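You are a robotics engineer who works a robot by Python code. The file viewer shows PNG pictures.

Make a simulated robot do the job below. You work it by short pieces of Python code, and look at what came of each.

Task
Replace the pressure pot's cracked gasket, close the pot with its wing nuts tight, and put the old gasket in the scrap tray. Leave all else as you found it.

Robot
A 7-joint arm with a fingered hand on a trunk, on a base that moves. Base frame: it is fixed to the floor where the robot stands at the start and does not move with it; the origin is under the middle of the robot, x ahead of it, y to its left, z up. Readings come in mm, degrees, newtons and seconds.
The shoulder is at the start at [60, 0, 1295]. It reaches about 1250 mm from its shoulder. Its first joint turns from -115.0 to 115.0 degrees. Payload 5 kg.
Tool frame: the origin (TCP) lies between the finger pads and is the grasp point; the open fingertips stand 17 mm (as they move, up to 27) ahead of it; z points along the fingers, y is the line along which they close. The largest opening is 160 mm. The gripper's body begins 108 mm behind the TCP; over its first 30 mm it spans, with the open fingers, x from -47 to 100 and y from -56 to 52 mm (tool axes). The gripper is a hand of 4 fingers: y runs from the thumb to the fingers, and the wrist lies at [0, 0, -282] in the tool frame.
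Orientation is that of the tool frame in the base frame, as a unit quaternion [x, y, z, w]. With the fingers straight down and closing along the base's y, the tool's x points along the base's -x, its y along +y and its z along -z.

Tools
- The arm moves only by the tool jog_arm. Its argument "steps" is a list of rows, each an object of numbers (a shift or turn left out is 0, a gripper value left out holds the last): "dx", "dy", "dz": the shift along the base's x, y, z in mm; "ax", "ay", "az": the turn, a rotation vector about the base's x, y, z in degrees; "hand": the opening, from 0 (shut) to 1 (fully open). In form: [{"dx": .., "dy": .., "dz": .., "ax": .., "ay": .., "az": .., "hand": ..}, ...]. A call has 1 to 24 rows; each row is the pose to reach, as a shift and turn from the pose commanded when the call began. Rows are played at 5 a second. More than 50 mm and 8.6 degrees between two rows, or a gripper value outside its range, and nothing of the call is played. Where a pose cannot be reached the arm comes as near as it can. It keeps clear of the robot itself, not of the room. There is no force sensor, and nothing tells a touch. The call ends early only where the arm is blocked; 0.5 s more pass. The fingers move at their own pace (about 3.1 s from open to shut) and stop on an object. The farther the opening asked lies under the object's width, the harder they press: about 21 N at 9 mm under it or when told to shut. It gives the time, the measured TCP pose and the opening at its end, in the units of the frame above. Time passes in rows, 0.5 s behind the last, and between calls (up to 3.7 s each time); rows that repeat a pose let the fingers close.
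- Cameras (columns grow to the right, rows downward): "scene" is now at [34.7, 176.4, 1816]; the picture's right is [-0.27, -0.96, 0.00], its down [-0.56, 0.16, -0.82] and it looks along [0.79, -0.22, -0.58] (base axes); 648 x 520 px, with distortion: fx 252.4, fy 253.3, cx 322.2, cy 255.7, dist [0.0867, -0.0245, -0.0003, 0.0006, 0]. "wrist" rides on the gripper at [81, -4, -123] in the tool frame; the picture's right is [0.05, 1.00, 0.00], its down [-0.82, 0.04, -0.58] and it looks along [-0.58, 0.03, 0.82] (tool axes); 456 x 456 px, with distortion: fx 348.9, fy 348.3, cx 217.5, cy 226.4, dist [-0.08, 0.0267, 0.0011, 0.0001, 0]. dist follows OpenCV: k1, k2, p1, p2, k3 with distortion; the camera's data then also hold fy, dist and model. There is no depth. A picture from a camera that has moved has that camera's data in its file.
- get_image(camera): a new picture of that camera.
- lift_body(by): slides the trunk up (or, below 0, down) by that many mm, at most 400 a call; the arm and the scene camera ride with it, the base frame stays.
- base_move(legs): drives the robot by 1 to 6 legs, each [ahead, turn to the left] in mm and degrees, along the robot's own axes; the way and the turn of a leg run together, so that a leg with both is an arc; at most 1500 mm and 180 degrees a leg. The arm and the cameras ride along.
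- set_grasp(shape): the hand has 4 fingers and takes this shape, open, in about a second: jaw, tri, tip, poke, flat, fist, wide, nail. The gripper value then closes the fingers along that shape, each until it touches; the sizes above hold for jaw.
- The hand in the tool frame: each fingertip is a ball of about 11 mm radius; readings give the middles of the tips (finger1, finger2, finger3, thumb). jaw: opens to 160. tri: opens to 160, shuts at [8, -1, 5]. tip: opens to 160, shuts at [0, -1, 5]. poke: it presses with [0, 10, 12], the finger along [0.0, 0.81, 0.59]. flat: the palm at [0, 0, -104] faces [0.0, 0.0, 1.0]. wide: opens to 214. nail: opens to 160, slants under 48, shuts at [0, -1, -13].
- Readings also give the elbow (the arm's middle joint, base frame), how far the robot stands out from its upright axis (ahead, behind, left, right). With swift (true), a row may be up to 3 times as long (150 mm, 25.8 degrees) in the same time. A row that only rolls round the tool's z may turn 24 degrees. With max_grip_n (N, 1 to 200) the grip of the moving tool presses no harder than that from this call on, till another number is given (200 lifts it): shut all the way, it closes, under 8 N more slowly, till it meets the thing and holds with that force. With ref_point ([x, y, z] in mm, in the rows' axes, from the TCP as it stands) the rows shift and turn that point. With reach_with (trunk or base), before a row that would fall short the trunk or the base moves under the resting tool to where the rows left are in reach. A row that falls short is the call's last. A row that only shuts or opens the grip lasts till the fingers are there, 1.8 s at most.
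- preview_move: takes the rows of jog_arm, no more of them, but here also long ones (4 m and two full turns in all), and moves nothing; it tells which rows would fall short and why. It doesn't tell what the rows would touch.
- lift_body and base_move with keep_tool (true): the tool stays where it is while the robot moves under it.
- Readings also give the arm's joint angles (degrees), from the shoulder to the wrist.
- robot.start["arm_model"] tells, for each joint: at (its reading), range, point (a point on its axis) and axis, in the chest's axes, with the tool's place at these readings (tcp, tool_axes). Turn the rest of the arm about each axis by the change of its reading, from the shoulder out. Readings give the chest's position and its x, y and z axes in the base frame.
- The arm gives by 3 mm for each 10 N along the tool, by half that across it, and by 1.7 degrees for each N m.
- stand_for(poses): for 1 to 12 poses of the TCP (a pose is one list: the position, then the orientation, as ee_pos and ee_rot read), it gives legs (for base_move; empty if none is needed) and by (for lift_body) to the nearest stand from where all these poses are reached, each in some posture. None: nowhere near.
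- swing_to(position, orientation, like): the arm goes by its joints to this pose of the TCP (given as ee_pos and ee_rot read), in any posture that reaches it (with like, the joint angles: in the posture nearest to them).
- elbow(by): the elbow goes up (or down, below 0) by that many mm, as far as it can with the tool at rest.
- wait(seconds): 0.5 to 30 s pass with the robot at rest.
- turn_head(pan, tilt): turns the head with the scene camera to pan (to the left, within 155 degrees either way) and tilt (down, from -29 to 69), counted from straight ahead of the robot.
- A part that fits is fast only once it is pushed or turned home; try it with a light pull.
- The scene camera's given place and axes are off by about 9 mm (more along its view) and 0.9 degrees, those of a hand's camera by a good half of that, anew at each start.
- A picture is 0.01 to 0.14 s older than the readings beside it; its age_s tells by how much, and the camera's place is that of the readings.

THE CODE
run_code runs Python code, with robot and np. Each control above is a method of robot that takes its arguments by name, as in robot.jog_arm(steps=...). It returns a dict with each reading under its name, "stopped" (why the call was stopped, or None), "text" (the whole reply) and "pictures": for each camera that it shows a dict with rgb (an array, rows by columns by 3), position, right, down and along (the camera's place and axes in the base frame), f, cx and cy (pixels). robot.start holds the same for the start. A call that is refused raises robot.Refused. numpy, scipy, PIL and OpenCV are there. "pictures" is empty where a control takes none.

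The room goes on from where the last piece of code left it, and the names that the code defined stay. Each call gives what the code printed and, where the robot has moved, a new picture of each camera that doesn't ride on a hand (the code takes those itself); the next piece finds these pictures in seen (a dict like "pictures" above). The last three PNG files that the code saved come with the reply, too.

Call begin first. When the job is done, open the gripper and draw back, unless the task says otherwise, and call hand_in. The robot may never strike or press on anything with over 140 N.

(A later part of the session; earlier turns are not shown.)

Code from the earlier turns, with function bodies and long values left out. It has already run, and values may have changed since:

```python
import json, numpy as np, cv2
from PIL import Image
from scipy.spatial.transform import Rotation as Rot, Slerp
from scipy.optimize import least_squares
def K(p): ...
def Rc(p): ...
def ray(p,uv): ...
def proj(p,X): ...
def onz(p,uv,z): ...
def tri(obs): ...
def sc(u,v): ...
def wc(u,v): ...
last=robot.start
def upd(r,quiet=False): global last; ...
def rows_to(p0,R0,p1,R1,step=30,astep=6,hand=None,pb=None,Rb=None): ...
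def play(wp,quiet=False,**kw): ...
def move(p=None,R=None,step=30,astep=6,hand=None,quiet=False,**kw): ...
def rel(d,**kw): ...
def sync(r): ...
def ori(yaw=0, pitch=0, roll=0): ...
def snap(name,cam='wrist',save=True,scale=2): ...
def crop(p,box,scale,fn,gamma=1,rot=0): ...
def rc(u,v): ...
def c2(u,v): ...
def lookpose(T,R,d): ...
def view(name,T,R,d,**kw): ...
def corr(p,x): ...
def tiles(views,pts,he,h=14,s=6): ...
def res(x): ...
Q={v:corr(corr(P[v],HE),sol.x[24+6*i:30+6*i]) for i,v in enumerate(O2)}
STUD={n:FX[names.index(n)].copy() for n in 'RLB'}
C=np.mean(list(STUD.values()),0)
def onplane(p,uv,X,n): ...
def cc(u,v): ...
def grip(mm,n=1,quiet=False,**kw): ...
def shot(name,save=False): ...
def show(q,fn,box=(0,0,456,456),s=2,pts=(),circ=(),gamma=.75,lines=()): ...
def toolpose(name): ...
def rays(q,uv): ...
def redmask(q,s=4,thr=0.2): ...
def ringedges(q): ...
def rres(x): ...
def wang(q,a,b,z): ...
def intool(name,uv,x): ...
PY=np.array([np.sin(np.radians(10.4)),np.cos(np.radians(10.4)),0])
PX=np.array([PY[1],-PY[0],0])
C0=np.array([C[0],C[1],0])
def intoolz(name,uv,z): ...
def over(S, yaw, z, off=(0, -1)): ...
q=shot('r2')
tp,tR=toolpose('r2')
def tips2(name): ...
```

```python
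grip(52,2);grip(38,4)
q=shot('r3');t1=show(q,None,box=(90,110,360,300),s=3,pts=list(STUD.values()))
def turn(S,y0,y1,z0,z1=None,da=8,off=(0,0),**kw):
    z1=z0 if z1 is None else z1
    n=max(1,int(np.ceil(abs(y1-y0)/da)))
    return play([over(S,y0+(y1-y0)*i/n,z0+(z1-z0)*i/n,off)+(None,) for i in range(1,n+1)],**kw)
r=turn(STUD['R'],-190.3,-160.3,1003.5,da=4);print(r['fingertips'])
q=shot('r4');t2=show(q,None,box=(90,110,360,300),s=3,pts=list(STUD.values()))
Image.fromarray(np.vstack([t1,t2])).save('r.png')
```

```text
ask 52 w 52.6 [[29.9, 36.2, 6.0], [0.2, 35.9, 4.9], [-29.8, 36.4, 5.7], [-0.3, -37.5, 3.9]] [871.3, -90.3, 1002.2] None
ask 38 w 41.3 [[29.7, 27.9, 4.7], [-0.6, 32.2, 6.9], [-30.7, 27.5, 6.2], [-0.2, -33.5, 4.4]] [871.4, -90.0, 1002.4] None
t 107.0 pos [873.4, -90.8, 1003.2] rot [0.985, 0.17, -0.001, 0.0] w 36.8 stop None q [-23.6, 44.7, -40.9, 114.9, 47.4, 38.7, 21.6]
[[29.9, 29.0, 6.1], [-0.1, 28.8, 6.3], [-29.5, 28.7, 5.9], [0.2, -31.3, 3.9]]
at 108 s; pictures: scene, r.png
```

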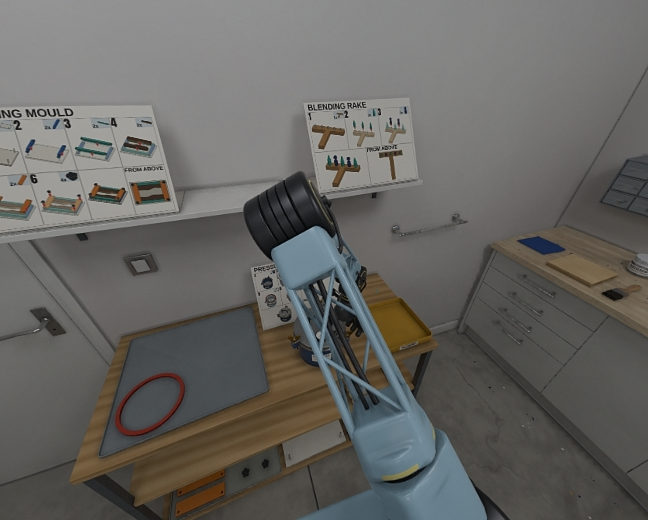

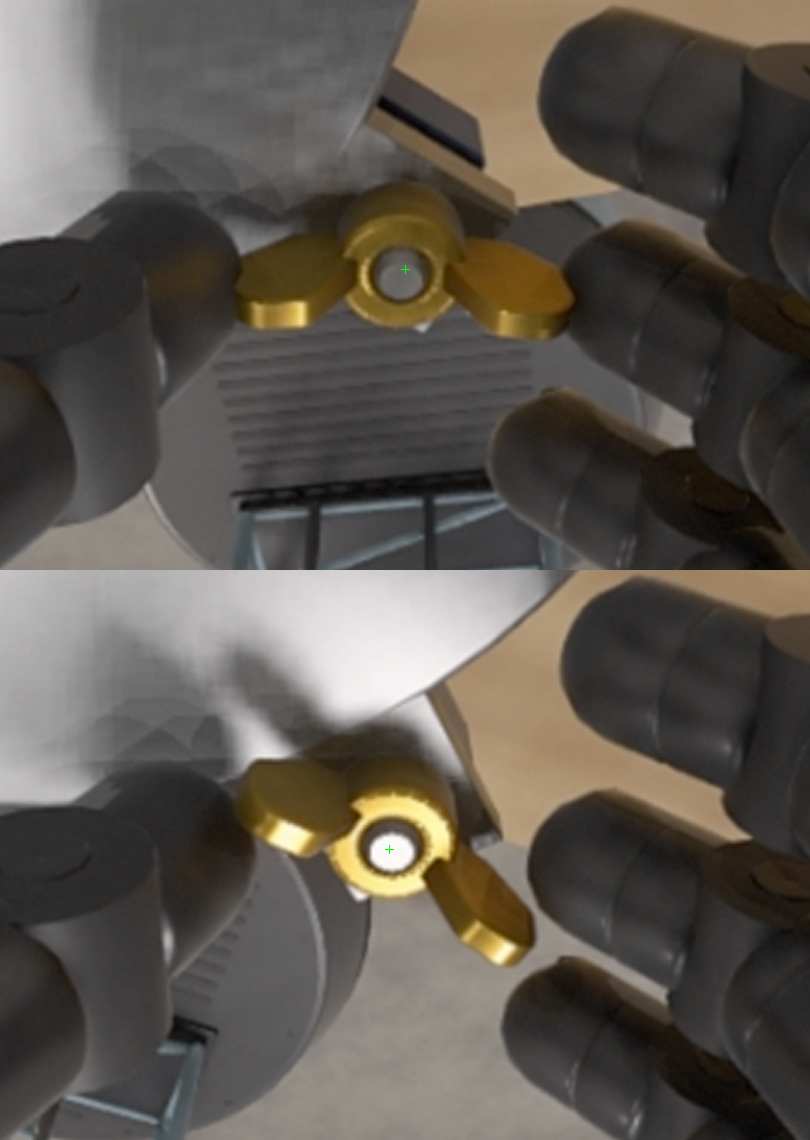

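```python
grip(50,2)
rel([0,0,30],step=10,quiet=True)
turn(STUD['R'],-160.3,-243,1033.5,da=8,quiet=True)
grip(28,2)
move(*over(STUD['R'],-243,1003,(0,0)),step=8)
q=shot('r5');t1=show(q,None,box=(90,110,360,300),s=3,pts=list(STUD.values()))
grip(18,3)
q=shot('r6');t2=show(q,None,box=(90,110,360,300),s=3,pts=list(STUD.values()))
Image.fromarray(np.vstack([t1,t2])).save('r.png')
```

```text
ask 50 w 48.8 [[30.9, 34.4, 6.2], [0.5, 36.1, 6.0], [-29.7, 34.6, 6.3], [0.2, -36.4, 5.5]] [873.4, -90.3, 1003.2] None
ask 28 w 28.1 [[30.1, 25.9, 6.7], [0.1, 23.9, 5.4], [-30.1, 24.7, 6.5], [0.1, -26.4, 3.7]] [873.3, -91.9, 1033.5] None
t 115.0 pos [874.0, -89.8, 1002.2] rot [0.852, -0.523, -0.001, 0.0] w 29.0 stop None q [-34.4, 54.3, -57.0, 114.8, 63.2, 49.7, 93.3]
ask 18 w 19.8 [[30.5, 19.7, 6.0], [-0.2, 19.6, 5.5], [-30.1, 19.7, 6.5], [-0.4, -21.3, 4.1]] [874.1, -89.4, 1002.3] None
at 117 s; pictures: scene, r.png
```

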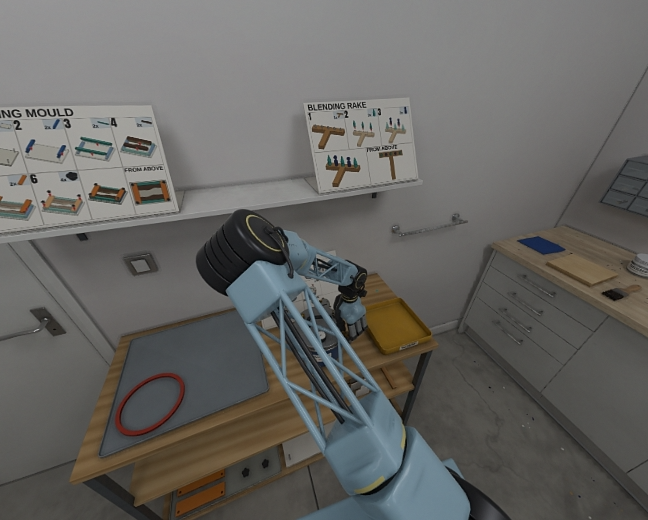

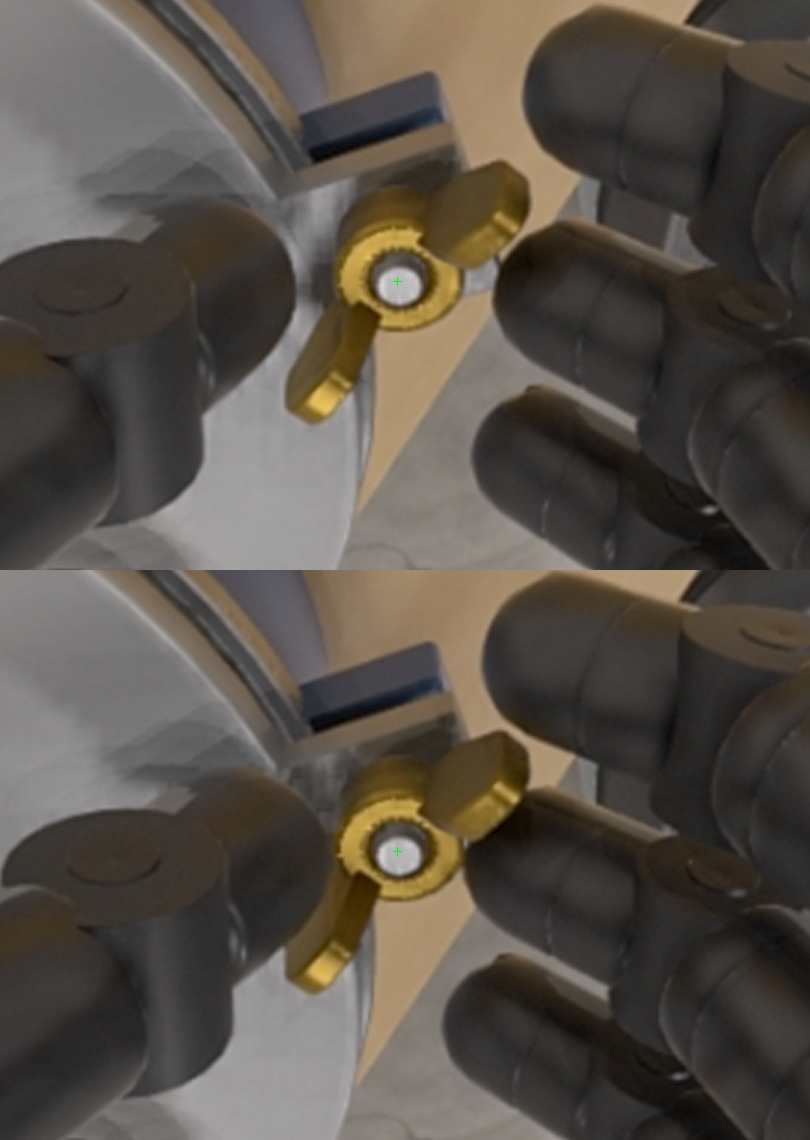

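```python
def yawof(R):
    y=R.apply([0,1,0]);return np.degrees(np.arctan2(y[1],y[0]))-90
BOX=(90,110,360,300)
def look(name,s=3,box=None,**kw):
    q=shot(name);print(name,'yaw',round(yawof(q['tr']),1),'tcp',q['tcp'],'w',last['gripper_width'],q['tips'].tolist())
    return show(q,None,box=box or BOX,s=s,pts=list(STUD.values()),**kw)
def sv(ts,fn='r.png',cols=1):
    while len(ts)%cols: ts=ts+[np.zeros_like(ts[0])]
    Image.fromarray(np.vstack([np.hstack(ts[i:i+cols]) for i in range(0,len(ts),cols)])).save(fn)
turn(STUD['R'],-243,-223,1003,da=3,quiet=True);t1=look('r7')
turn(STUD['R'],-223,-211,1003,da=3,quiet=True);t2=look('r8')
sv([t1,t2])
```

```text
r7 yaw -223.4 tcp [ 874.5  -89.8 1003.1] w 19.6 [[29.7, 17.6, 6.2], [0.0, 21.1, 6.4], [-29.7, 18.7, 6.3], [-0.6, -22.5, 4.2]]
r8 yaw -211.4 tcp [ 874.2  -89.9 1003. ] w 19.9 [[29.7, 17.6, 6.2], [0.0, 21.1, 6.4], [-29.5, 17.4, 6.0], [-0.6, -22.5, 4.2]]
at 121 s; pictures: scene, r.png
```

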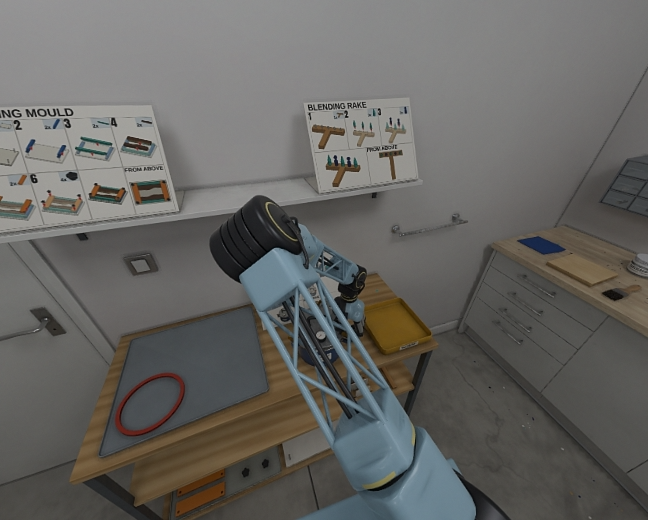

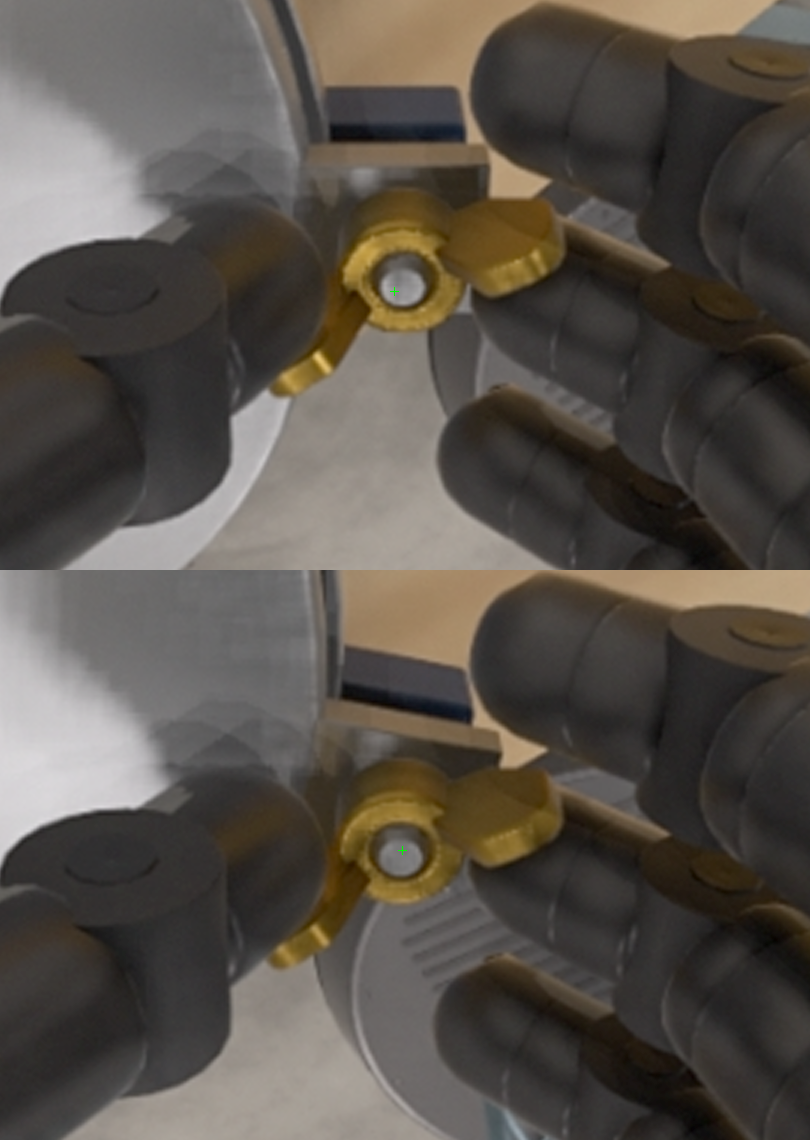

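```python
turn(STUD['R'],-211,-166,1003,1003.3,da=5,quiet=True);t1=look('r9')
turn(STUD['R'],-166,-121,1003.3,1003.6,da=5,quiet=True);t2=look('r10')
sv([t1,t2])
```

```text
r9 yaw -166.1 tcp [ 874.1  -90.  1003.4] w 18.4 [[29.5, 17.9, 6.5], [-0.2, 19.8, 5.8], [-30.2, 18.3, 6.5], [-0.4, -21.9, 4.1]]
r10 yaw -121.1 tcp [ 873.   -90.4 1002.8] w 17.9 [[29.8, 18.3, 6.2], [-0.2, 19.8, 5.8], [-29.9, 18.2, 6.2], [-0.4, -21.9, 4.1]]
at 127 s; pictures: scene, r.png
```

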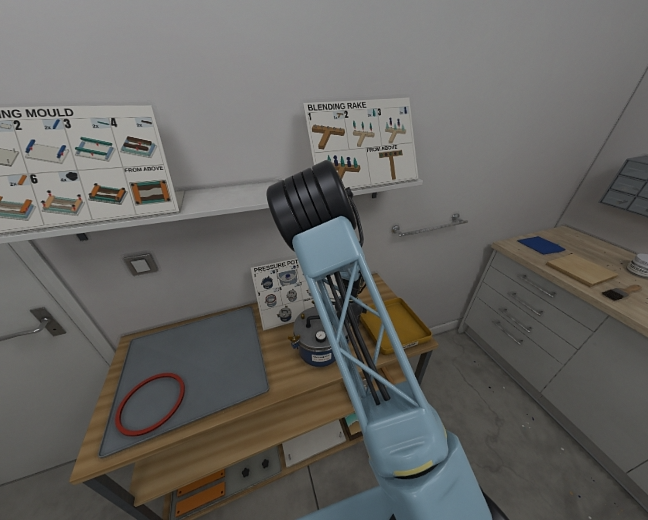

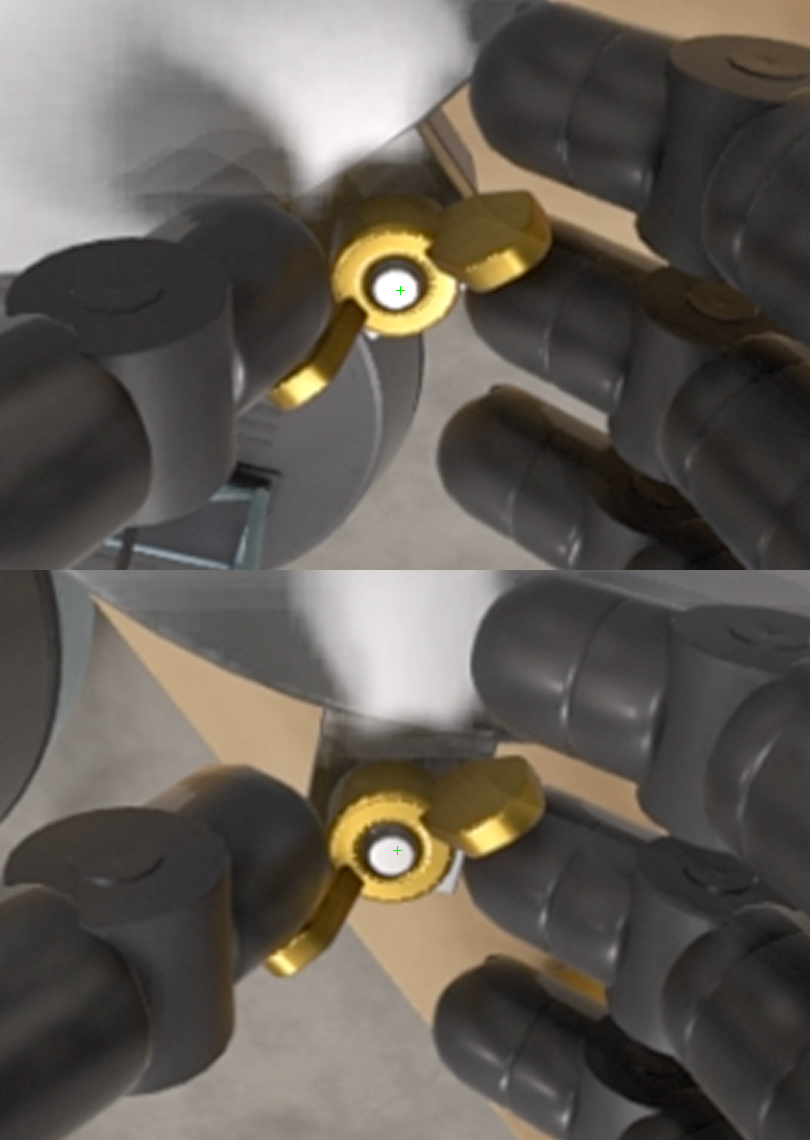

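```python
def path(S,keys,da=8,dz=9):
    # keys: list of (yaw,z,opening mm or None)
    wp=[]
    for (y0,z0,_),(y1,z1,h) in zip(keys[:-1],keys[1:]):
        n=max(1,int(np.ceil(max(abs(y1-y0)/da,abs(z1-z0)/dz))))
        wp+=[over(S,y0+(y1-y0)*i/n,z0+(z1-z0)*i/n,(0,0))+(None if h is None else h/160,) for i in range(1,n+1)]
    return wp
def stroke(S,ye,z,zn,sgn=1,wopen=26,w=18,lift=26):
    # hand stands at yaw ye pushing the wings in direction sgn; gain another half turn
    ys=ye-sgn*180
    play(path(S,[(ye,z,None),(ye-sgn*16,z,wopen),(ye-sgn*16,z,None),(ye-sgn*16,z+lift,None),(ys-sgn*18,z+lift,None),(ys-sgn*18,z+lift,None),(ys-sgn*18,z,None),(ys-sgn*18,z,w),(ys-sgn*18,z,w)]),quiet=True)
    play(path(S,[(ys-sgn*18,z,None),(ye,zn,None)],da=7),quiet=True)
stroke(STUD['R'],-121,1003.6,1004.2);t1=look('r11')
stroke(STUD['R'],-121,1004.2,1004.8);t2=look('r12')
sv([t1,t2]);print(last['joint angles'])
```

```text
r11 yaw -121.1 tcp [ 874.3  -89.  1002.7] w 20.5 [[30.3, 18.5, 6.4], [0.2, 20.0, 5.6], [-29.7, 19.1, 5.7], [0.5, -22.2, 3.8]]
r12 yaw -121.0 tcp [ 875.2  -89.8 1003.9] w 18.6 [[30.3, 18.8, 6.2], [-0.7, 19.5, 6.1], [-30.0, 18.7, 5.9], [0.3, -20.9, 3.5]]
[-22.6, 44.0, -39.4, 114.9, 46.0, 37.7, -16.5]
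at 158 s; pictures: scene, r.png
```

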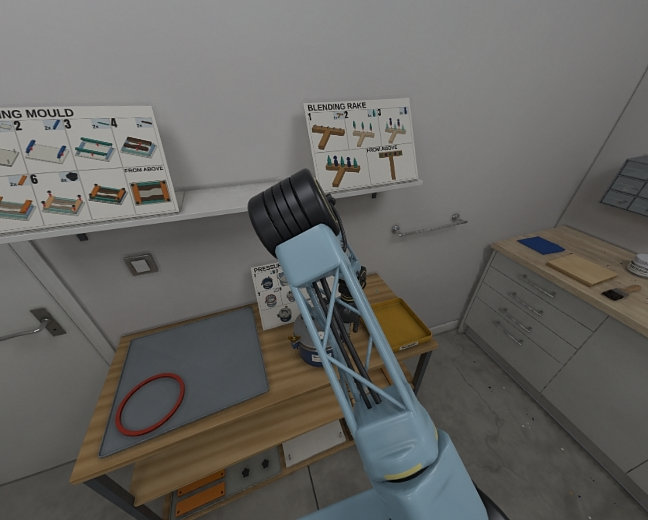

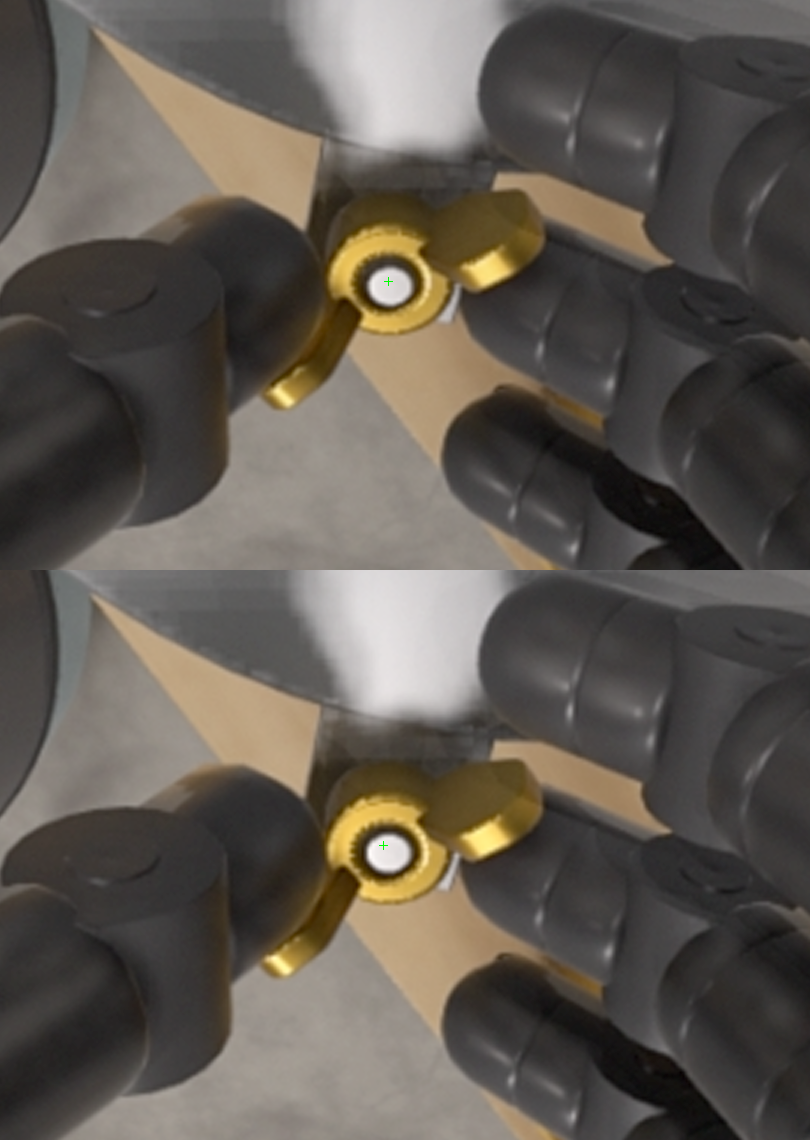

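```python
S=STUD['R']
play(path(S,[(-121,1004.8,None),(-137,1004.8,26),(-137,1004.8,None),(-137,1075,None),(-10,1075,60)]),quiet=True)
move([820,-85,1075],ori(-10,15),quiet=True)
move(lookpose([873,-92,990],ori(-10,35),220),ori(-10,35))
q=shot('c3')
t1=show(Q['c1'],None,box=(160,160,280,280),s=7,pts=[S])[::-1,::-1]
t2=show(q,None,box=(160,160,280,280),s=7,pts=[S])[::-1,::-1]
sv([t1,t2],cols=2)
```

```text
t 166.7 pos [803.3, -80.9, 1008.9] rot [0.08, 0.95, -0.026, 0.299] w 59.1 stop None q [22.8, 32.4, 15.7, 146.3, 12.6, -33.6, -105.4]
at 167 s; pictures: scene, r.png
```

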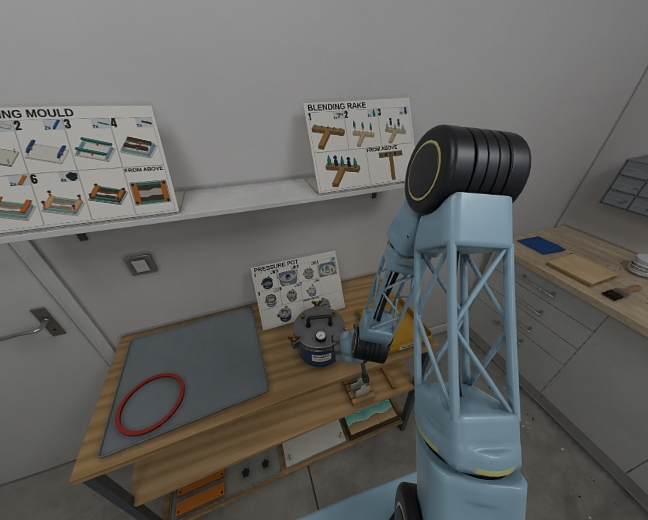

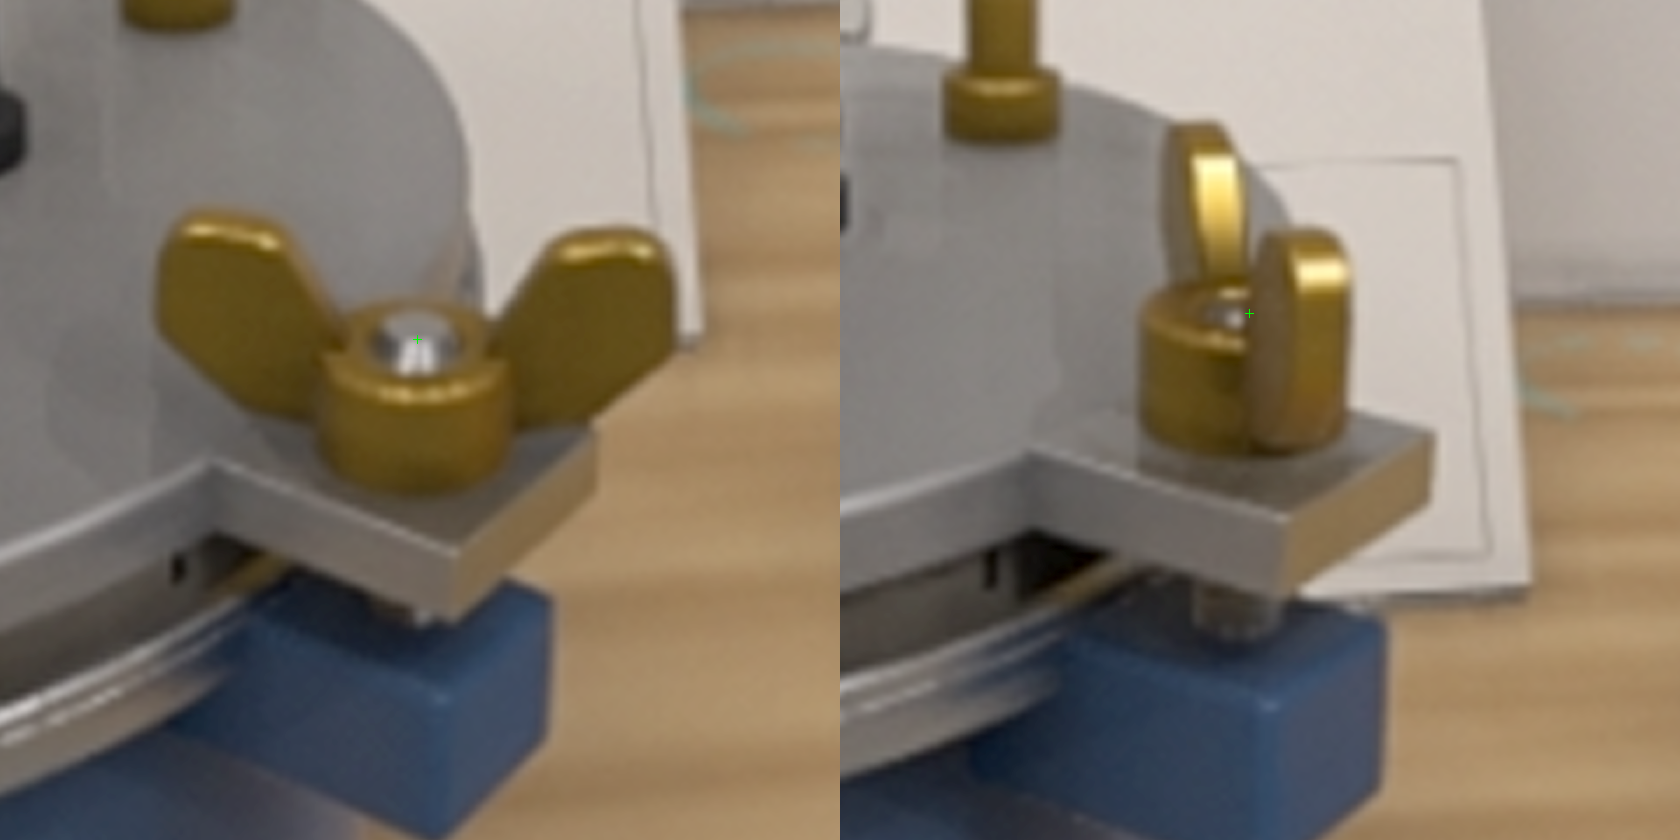

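```python
move([820,-85,1075],ori(-10,15),quiet=True)
move(*over(S,-10,1075,(0,0)),quiet=True)
play(path(S,[(-10,1075,None),(-261,1075,58),(-261,1035,None)]),quiet=True)
t1=look('r13');sv([t1]);print(last['joint angles'])
```

```text
r13 yaw -261.0 tcp [ 872.   -90.6 1035.2] w 57.6 [[30.1, 39.1, 7.2], [0.2, 38.7, 5.8], [-30.2, 39.2, 5.9], [0.0, -42.0, 4.9]]
[-39.8, 58.0, -66.8, 114.9, 66.5, 58.2, 109.1]
at 179 s; pictures: scene, r.png
```

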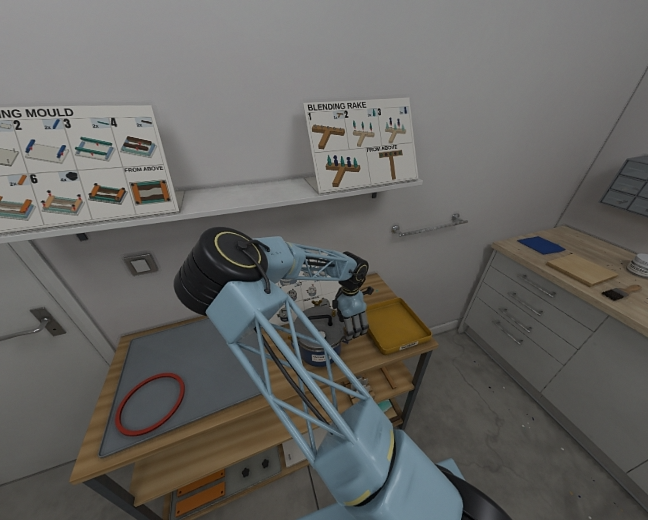

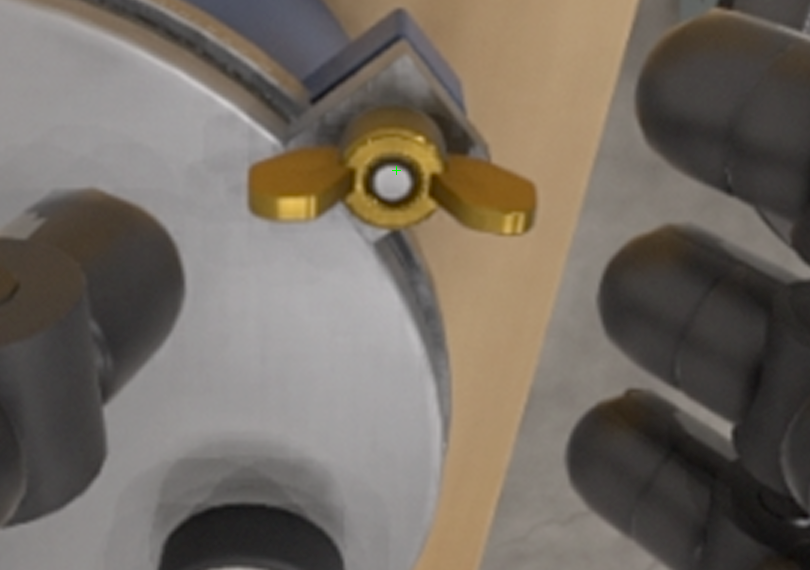

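```python
from scipy.optimize import minimize
NP=dict(hr=9.0,hh=11.7,t=4.6,poly=[(7,2.0),(14.5,2.6),(23.9,12.3),(23.9,20.0),(21.3,23.5),(14.2,23.5),(7,11.0)])
def nutparts(NP=NP):
    a=np.linspace(0,2*np.pi,24,endpoint=False)
    hub=np.array([[rr*np.cos(t),rr*np.sin(t),z] for t in a for rr,z in((NP['hr']-.7,0),(NP['hr'],.7),(NP['hr'],NP['hh']-.7),(NP['hr']-.7,NP['hh']))])
    w=np.array([[s*NP['t']/2,r_,z] for r_,z in NP['poly'] for s in(-1,1)])
    return [hub,w,w*[1,-1,1]]
def brass(q):
    im=q['rgb'].astype(float)+1
    return np.clip((0.50-im[...,2]/im[...,0])/0.14,0,1)*np.clip((im[...,0]-30)/15,0,1)
def nutR(x): return Rot.from_rotvec(np.radians([x[4],x[5],0]))*Rot.from_euler('z',x[3],degrees=True)
def nutrender(q,x,box,s=4,NP=NP):
    R=nutR(x);m=np.zeros(((box[3]-box[1])*s,(box[2]-box[0])*s),np.uint8)
    for V in nutparts(NP):
        u=(proj(q,R.apply(V)+x[:3])-box[:2]+.5)*s-.5
        cv2.fillConvexPoly(m,cv2.convexHull(np.round(u*16).astype(np.int32)),255,cv2.LINE_AA,4)
    return cv2.resize(m,None,fx=1/s,fy=1/s,interpolation=cv2.INTER_AREA)/255.
def nutbox(q,x,pad=1.0):
    u=proj(q,np.array(x[:3])+[0,0,12])[0];h=int(pad*34*q['f']/np.linalg.norm(np.array(x[:3])-q['position']))
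    return (max(0,int(u[0])-h),max(0,int(u[1])-h),min(456,int(u[0])+h),min(456,int(u[1])+h))
def nutfit(qs,x0,free=(0,1,3),NP=NP):
    x0=np.array(list(x0)+[0,0],float)[:6];free=list(free)
    D=[]
    for q in qs:
        b=nutbox(q,x0);D.append((q,b,brass(q)[b[1]:b[3],b[0]:b[2]]))
    x=x0.copy()
    for sg in(4,1.5,0.7):
        Db=[cv2.GaussianBlur(m,(0,0),sg) for _,_,m in D]
        def f(v):
            y=x.copy();y[free]=v
            return np.concatenate([(cv2.GaussianBlur(nutrender(q,y,b,NP=NP),(0,0),sg)-mb).ravel() for (q,b,_),mb in zip(D,Db)])
        def jac(v):
            J=[]
            for i,k in enumerate(free):
                e=np.zeros(len(v));e[i]=.25 if k<3 else 1.
                J.append((f(v+e)-f(v-e))/(2*e[i]))
            return np.array(J).T
        s=least_squares(f,x[free],jac=jac,max_nfev=12);x[free]=s.x
    return x
def nutdraw(q,x,s=5,pad=1.0):
    b=nutbox(q,x,pad);t=show(q,None,box=b,s=s);R=nutR(x)
    for V in nutparts():
        u=(proj(q,R.apply(V)+x[:3])-b[:2])*s
        cv2.polylines(t,[cv2.convexHull(np.round(u).astype(np.int32))],True,(0,255,0),1)
    return cv2.resize(t,(500,500),interpolation=cv2.INTER_AREA)
ts=[]
for v,yw in[('c1',-10),('r2',-10),('c3',-81),('r13',-81)]:
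    x=nutfit([Q[v]],[S[0],S[1],982,yw],free=(0,1,2,3));print(v,x);ts.append(nutdraw(Q[v],x))
print(nutfit([Q['c1'],Q['r2'],Q['b2'],Q['b1']],[S[0],S[1],982,-10],free=(0,1,2,3)))
print(nutfit([Q['c3'],Q['r13']],[S[0],S[1],982,-81],free=(0,1,2,3)))
sv(ts,cols=2)
```

```text
c1 [884.23 -92.09 975.95 -11.29   0.     0.  ]
r2 [869.71 -89.82 977.75 -10.03   0.     0.  ]
c3 [892.32 -93.04 976.35 -84.07   0.     0.  ]
r13 [873.28 -85.64 977.   -82.47   0.     0.  ]
[873.51 -90.49 983.34 -10.35   0.     0.  ]
[873.61 -89.14 983.7  -84.     0.     0.  ]
at 179 s; pictures: r.png
```

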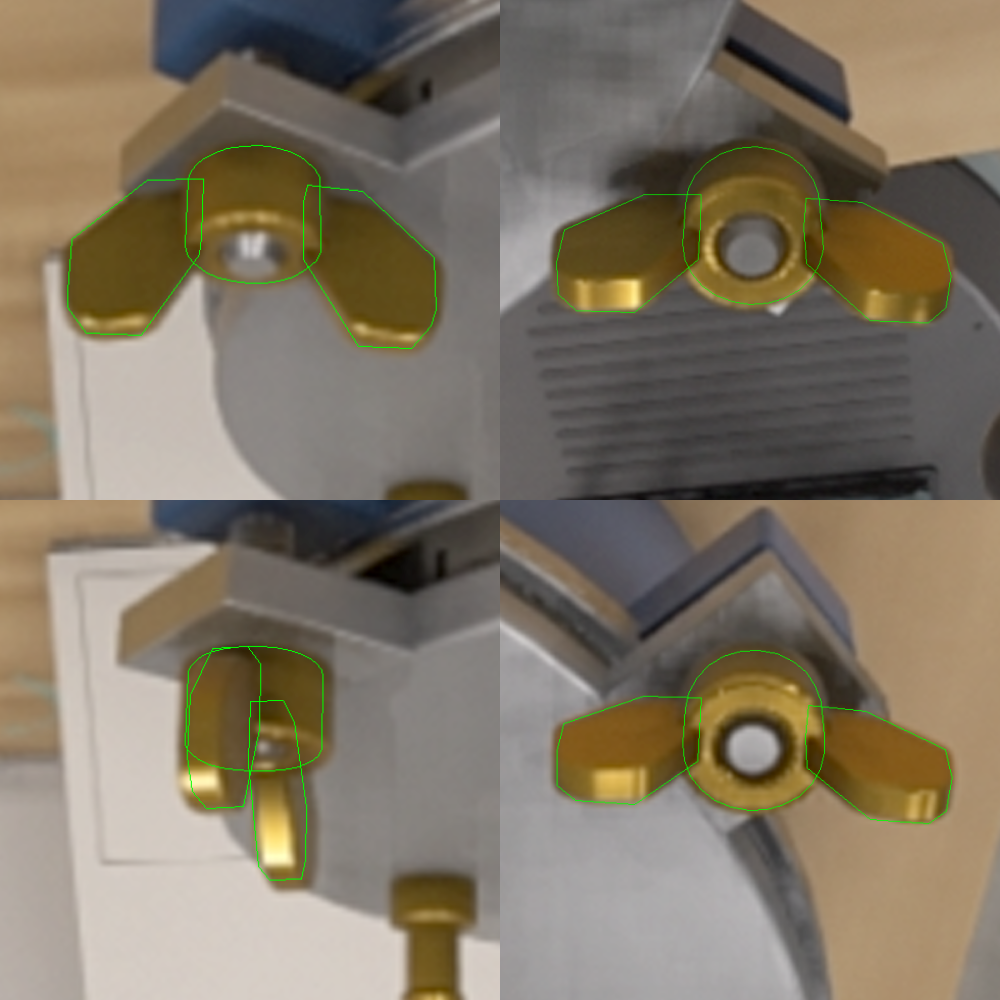

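```python
play(path(S,[(-261,1035,None),(-262.5,1004.5,None),(-262.5,1004.5,None)]),quiet=True)
grip(50,1);grip(38,5,max_grip_n=10)
t1=look('r14')
play(path(S,[(-262.5,1004.5,None),(-262.5,1009.5,None)],dz=1),quiet=True)
t2=look('r15');sv([t1,t2])
```

```text
ask 50 w 49.9 [[29.8, 34.6, 6.5], [0.6, 35.6, 6.5], [-30.4, 35.3, 5.9], [-0.1, -36.9, 4.0]] [873.0, -90.7, 1004.8] None
ask 38 w 40.6 [[29.8, 24.8, 5.3], [0.3, 33.8, 6.6], [-30.5, 25.9, 5.3], [0.0, -33.3, 4.1]] [873.8, -90.5, 1004.9] None
r14 yaw -262.5 tcp [ 873.5  -90.6 1005.1] w 40.3 [[30.2, 26.2, 4.6], [0.3, 33.8, 6.6], [-30.3, 27.4, 4.4], [0.0, -33.3, 4.1]]
r15 yaw -262.5 tcp [ 873.7  -90.6 1009.1] w 40.3 [[30.2, 26.2, 4.6], [0.3, 33.8, 6.6], [-30.3, 27.4, 4.4], [0.0, -33.3, 4.1]]
at 185 s; pictures: scene, r.png
```

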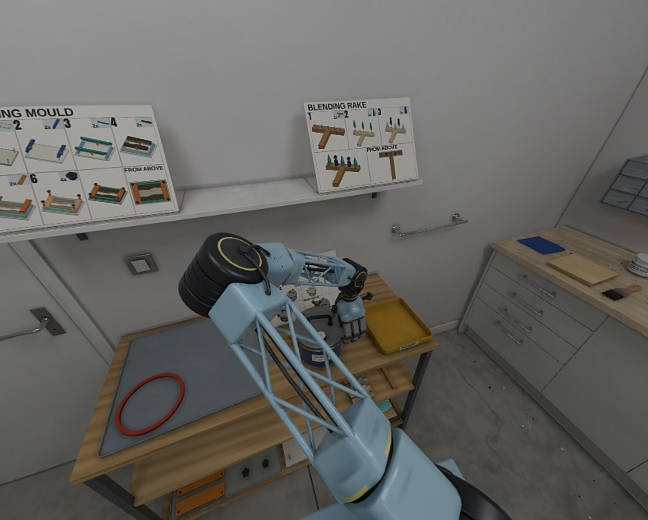

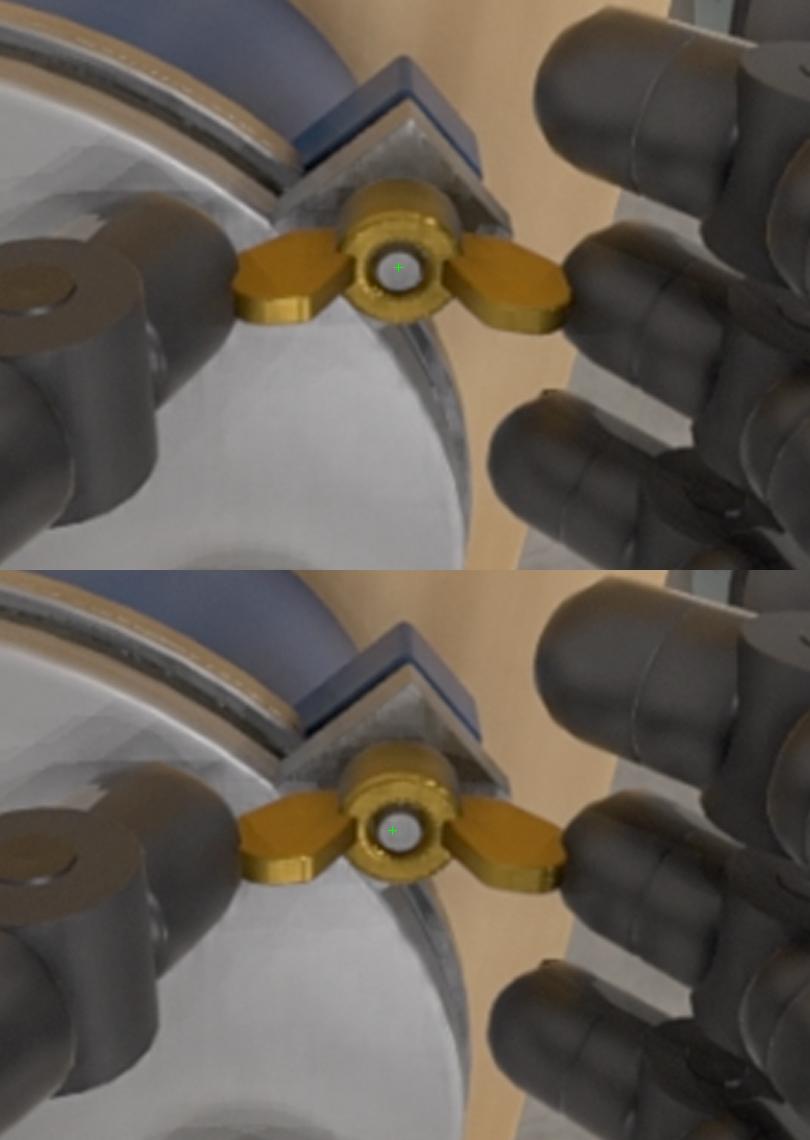

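```python
grip(54,2,max_grip_n=200)
play(path(S,[(-262.5,1009.5,None),(-262.5,1004.5,None),(-262.5,1004.5,None)]),quiet=True)
grip(38,4)
turn(S,-262.5,-232.5,1004.5,1004.8,da=4,quiet=True);t1=look('r16')
sv([t1])
```

```text
ask 54 w 53.7 [[29.8, 36.8, 6.4], [0.0, 37.6, 7.8], [-30.7, 36.7, 6.4], [0.4, -39.9, 3.9]] [874.7, -91.6, 1009.5] None
ask 38 w 40.5 [[30.1, 26.8, 5.2], [-0.1, 32.0, 6.7], [-29.8, 27.1, 5.4], [-0.1, -34.3, 3.6]] [873.5, -90.1, 1005.5] None
r16 yaw -232.4 tcp [ 873.4  -90.4 1005.5] w 40.4 [[29.8, 27.0, 4.8], [-0.1, 32.0, 6.7], [-30.1, 27.2, 5.1], [0.2, -33.7, 3.8]]
at 192 s; pictures: scene, r.png
```

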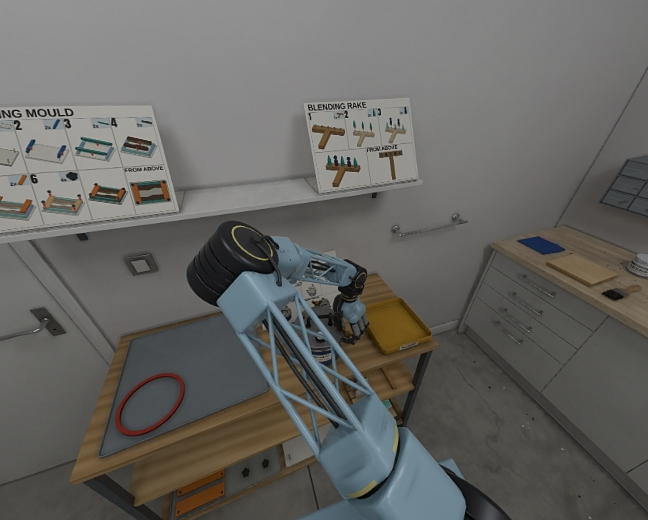

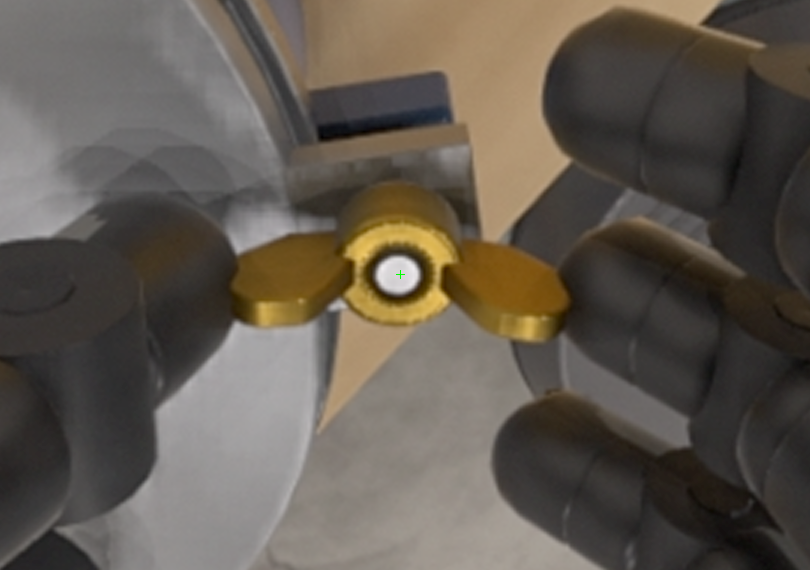

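```python
SB=(140,140,300,260)
turn(S,-232.5,-120,1004.8,1005.5,da=6,quiet=True);t1=look('r17',box=SB,s=4)
play(path(S,[(-120,1005.5,None),(-120,1009,None)],dz=1),quiet=True);t2=look('r18',box=SB,s=4)
def pstroke(S,ya,za,ys,ye,z0,z1,wopen=57):
    # let go at (ya,za), go back round the nut, pinch the wing ends at ys, turn to ye
    grip(wopen,2,quiet=True)
    play(path(S,[(ya,za,None),(ya,za+28,None),(ys,za+28,None),(ys,za+28,None),(ys,z0,None),(ys,z0,None)]),quiet=True)
    grip(50,1,quiet=True);r=grip(38,3,quiet=True);print('pinch',r['gripper_width'])
    turn(S,ys,ye,z0,z1,da=6,quiet=True)
pstroke(S,-120,1009,-300,-120,1005.3,1006);t3=look('r19',box=SB,s=4)
play(path(S,[(-120,1006,None),(-120,1009.5,None)],dz=1),quiet=True);t4=look('r20',box=SB,s=4)
sv([t1,t2,t3,t4],cols=2)
```

```text
r17 yaw -120.1 tcp [ 873.1  -90.6 1005.9] w 40.5 [[29.8, 27.0, 4.8], [0.3, 32.5, 8.0], [-30.1, 27.2, 5.1], [0.2, -33.7, 3.8]]
r18 yaw -120.3 tcp [ 873.7  -91.7 1006.7] w 40.5 [[29.8, 27.0, 4.8], [0.6, 32.6, 7.2], [-30.1, 27.2, 5.1], [0.2, -33.7, 3.8]]
pinch 39.1
r19 yaw -119.8 tcp [ 873.7  -88.6 1006.2] w 41.6 [[29.7, 28.2, 5.4], [0.1, 33.1, 6.6], [-29.8, 28.6, 6.3], [-0.4, -34.2, 3.4]]
r20 yaw -119.8 tcp [ 873.   -89.2 1007.4] w 39.7 [[30.4, 26.9, 6.9], [0.2, 33.7, 7.1], [-29.7, 27.3, 6.5], [-0.4, -34.2, 3.4]]
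at 218 s; pictures: scene, r.png
```

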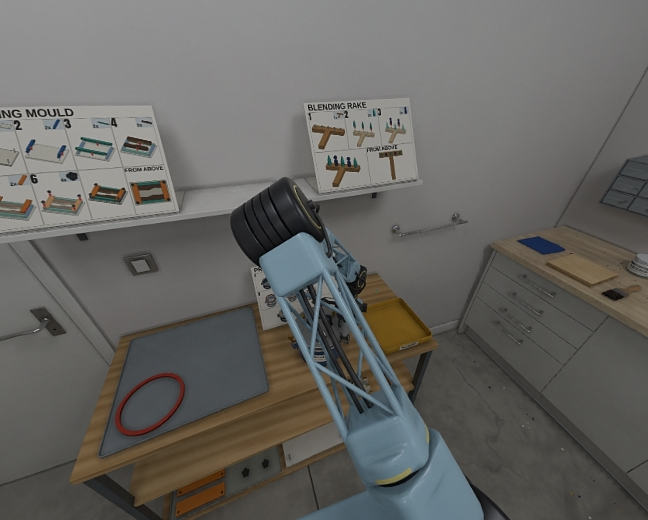

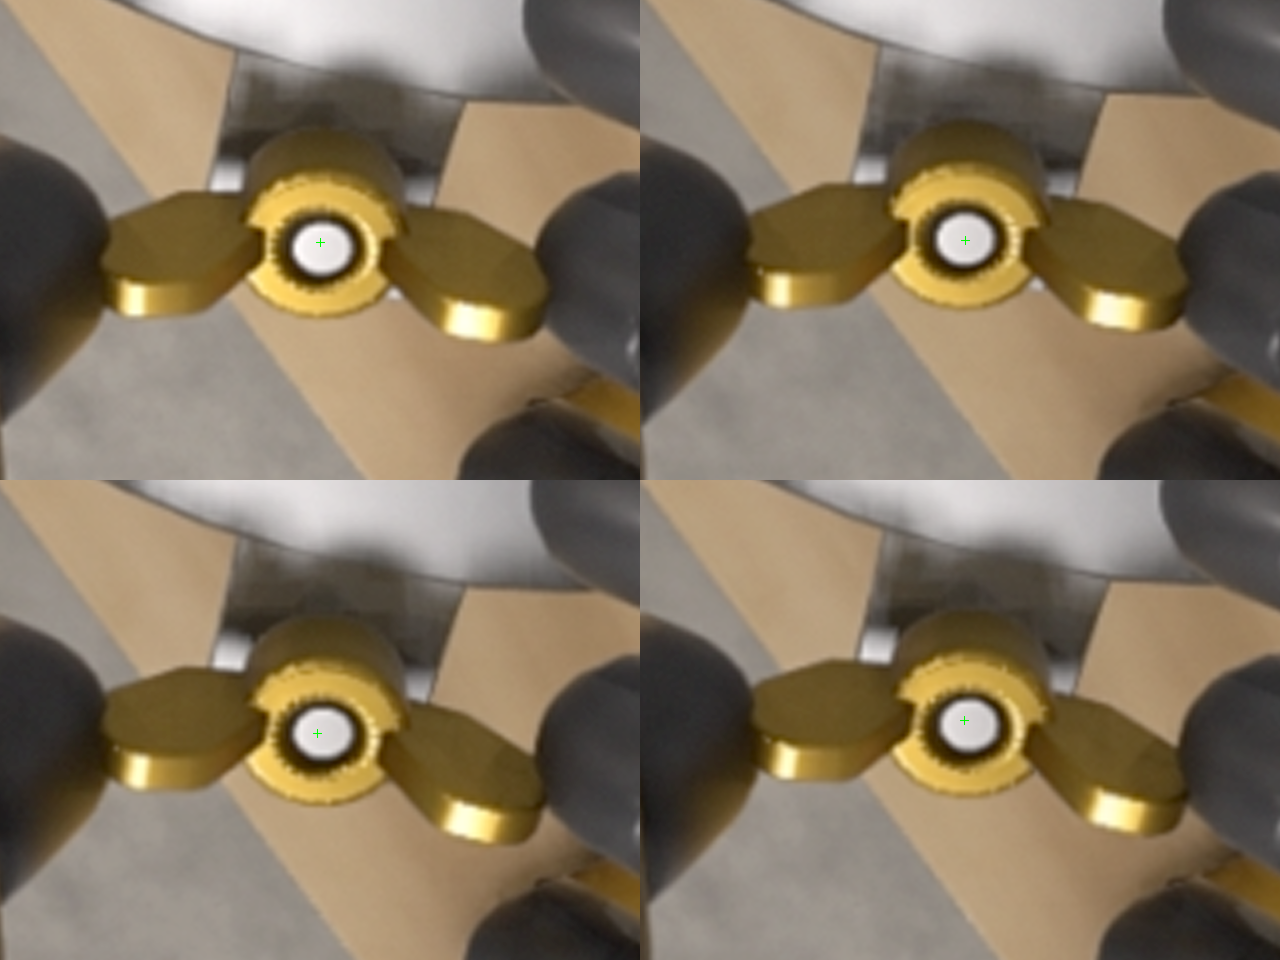

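```python
def wingang(q,S,yaw,zb=983.3):
    x=nutfit([q],[S[0],S[1],zb,yaw],free=(0,1,3));return x
x=wingang(Q['r20'],S,-120);print(x)
ts=[];ya=-120;za=1009.5;z=1005.5
for i in range(2):
    ys=x[3]-180
    pstroke(S,ya,za,ys,-120,z,z+.6);z+=.5;za=z+.1
    ts.append(look('r2%d'%(i+1),box=SB,s=4));x=wingang(Q['r2%d'%(i+1)],S,-120);print(x)
    play(path(S,[(-120,za,None),(-120,za+3.5,None)],dz=1),quiet=True);za+=3.5;ts.append(look('x',box=SB,s=4))
sv(ts,cols=2)
```

```text
[ 873.61  -92.14  983.3  -128.06    0.      0.  ]
pinch 39.5
r21 yaw -119.9 tcp [ 872.9  -90.6 1007.8] w 40.2 [[29.3, 27.9, 6.2], [0.2, 33.7, 6.9], [-30.2, 27.9, 6.1], [-0.1, -34.6, 3.7]]
[ 873.88  -92.46  983.3  -122.02    0.      0.  ]
x yaw -119.9 tcp [ 873.4  -90.3 1009.4] w 39.9 [[29.3, 27.9, 6.2], [0.2, 33.7, 6.9], [-30.2, 27.9, 6.1], [-0.1, -34.6, 3.7]]
pinch 39.0
r22 yaw -119.9 tcp [ 872.8  -91.  1006.8] w 40.9 [[29.9, 25.5, 5.2], [0.1, 33.8, 6.2], [-30.1, 28.8, 5.6], [0.9, -34.3, 3.5]]
[ 873.14  -91.58  983.3  -120.83    0.      0.  ]
x yaw -120.0 tcp [ 873.   -89.5 1008.8] w 40.6 [[30.4, 27.1, 5.2], [0.1, 33.7, 5.9], [-29.6, 28.6, 5.9], [0.2, -33.5, 4.2]]
at 260 s; pictures: scene, r.png
```

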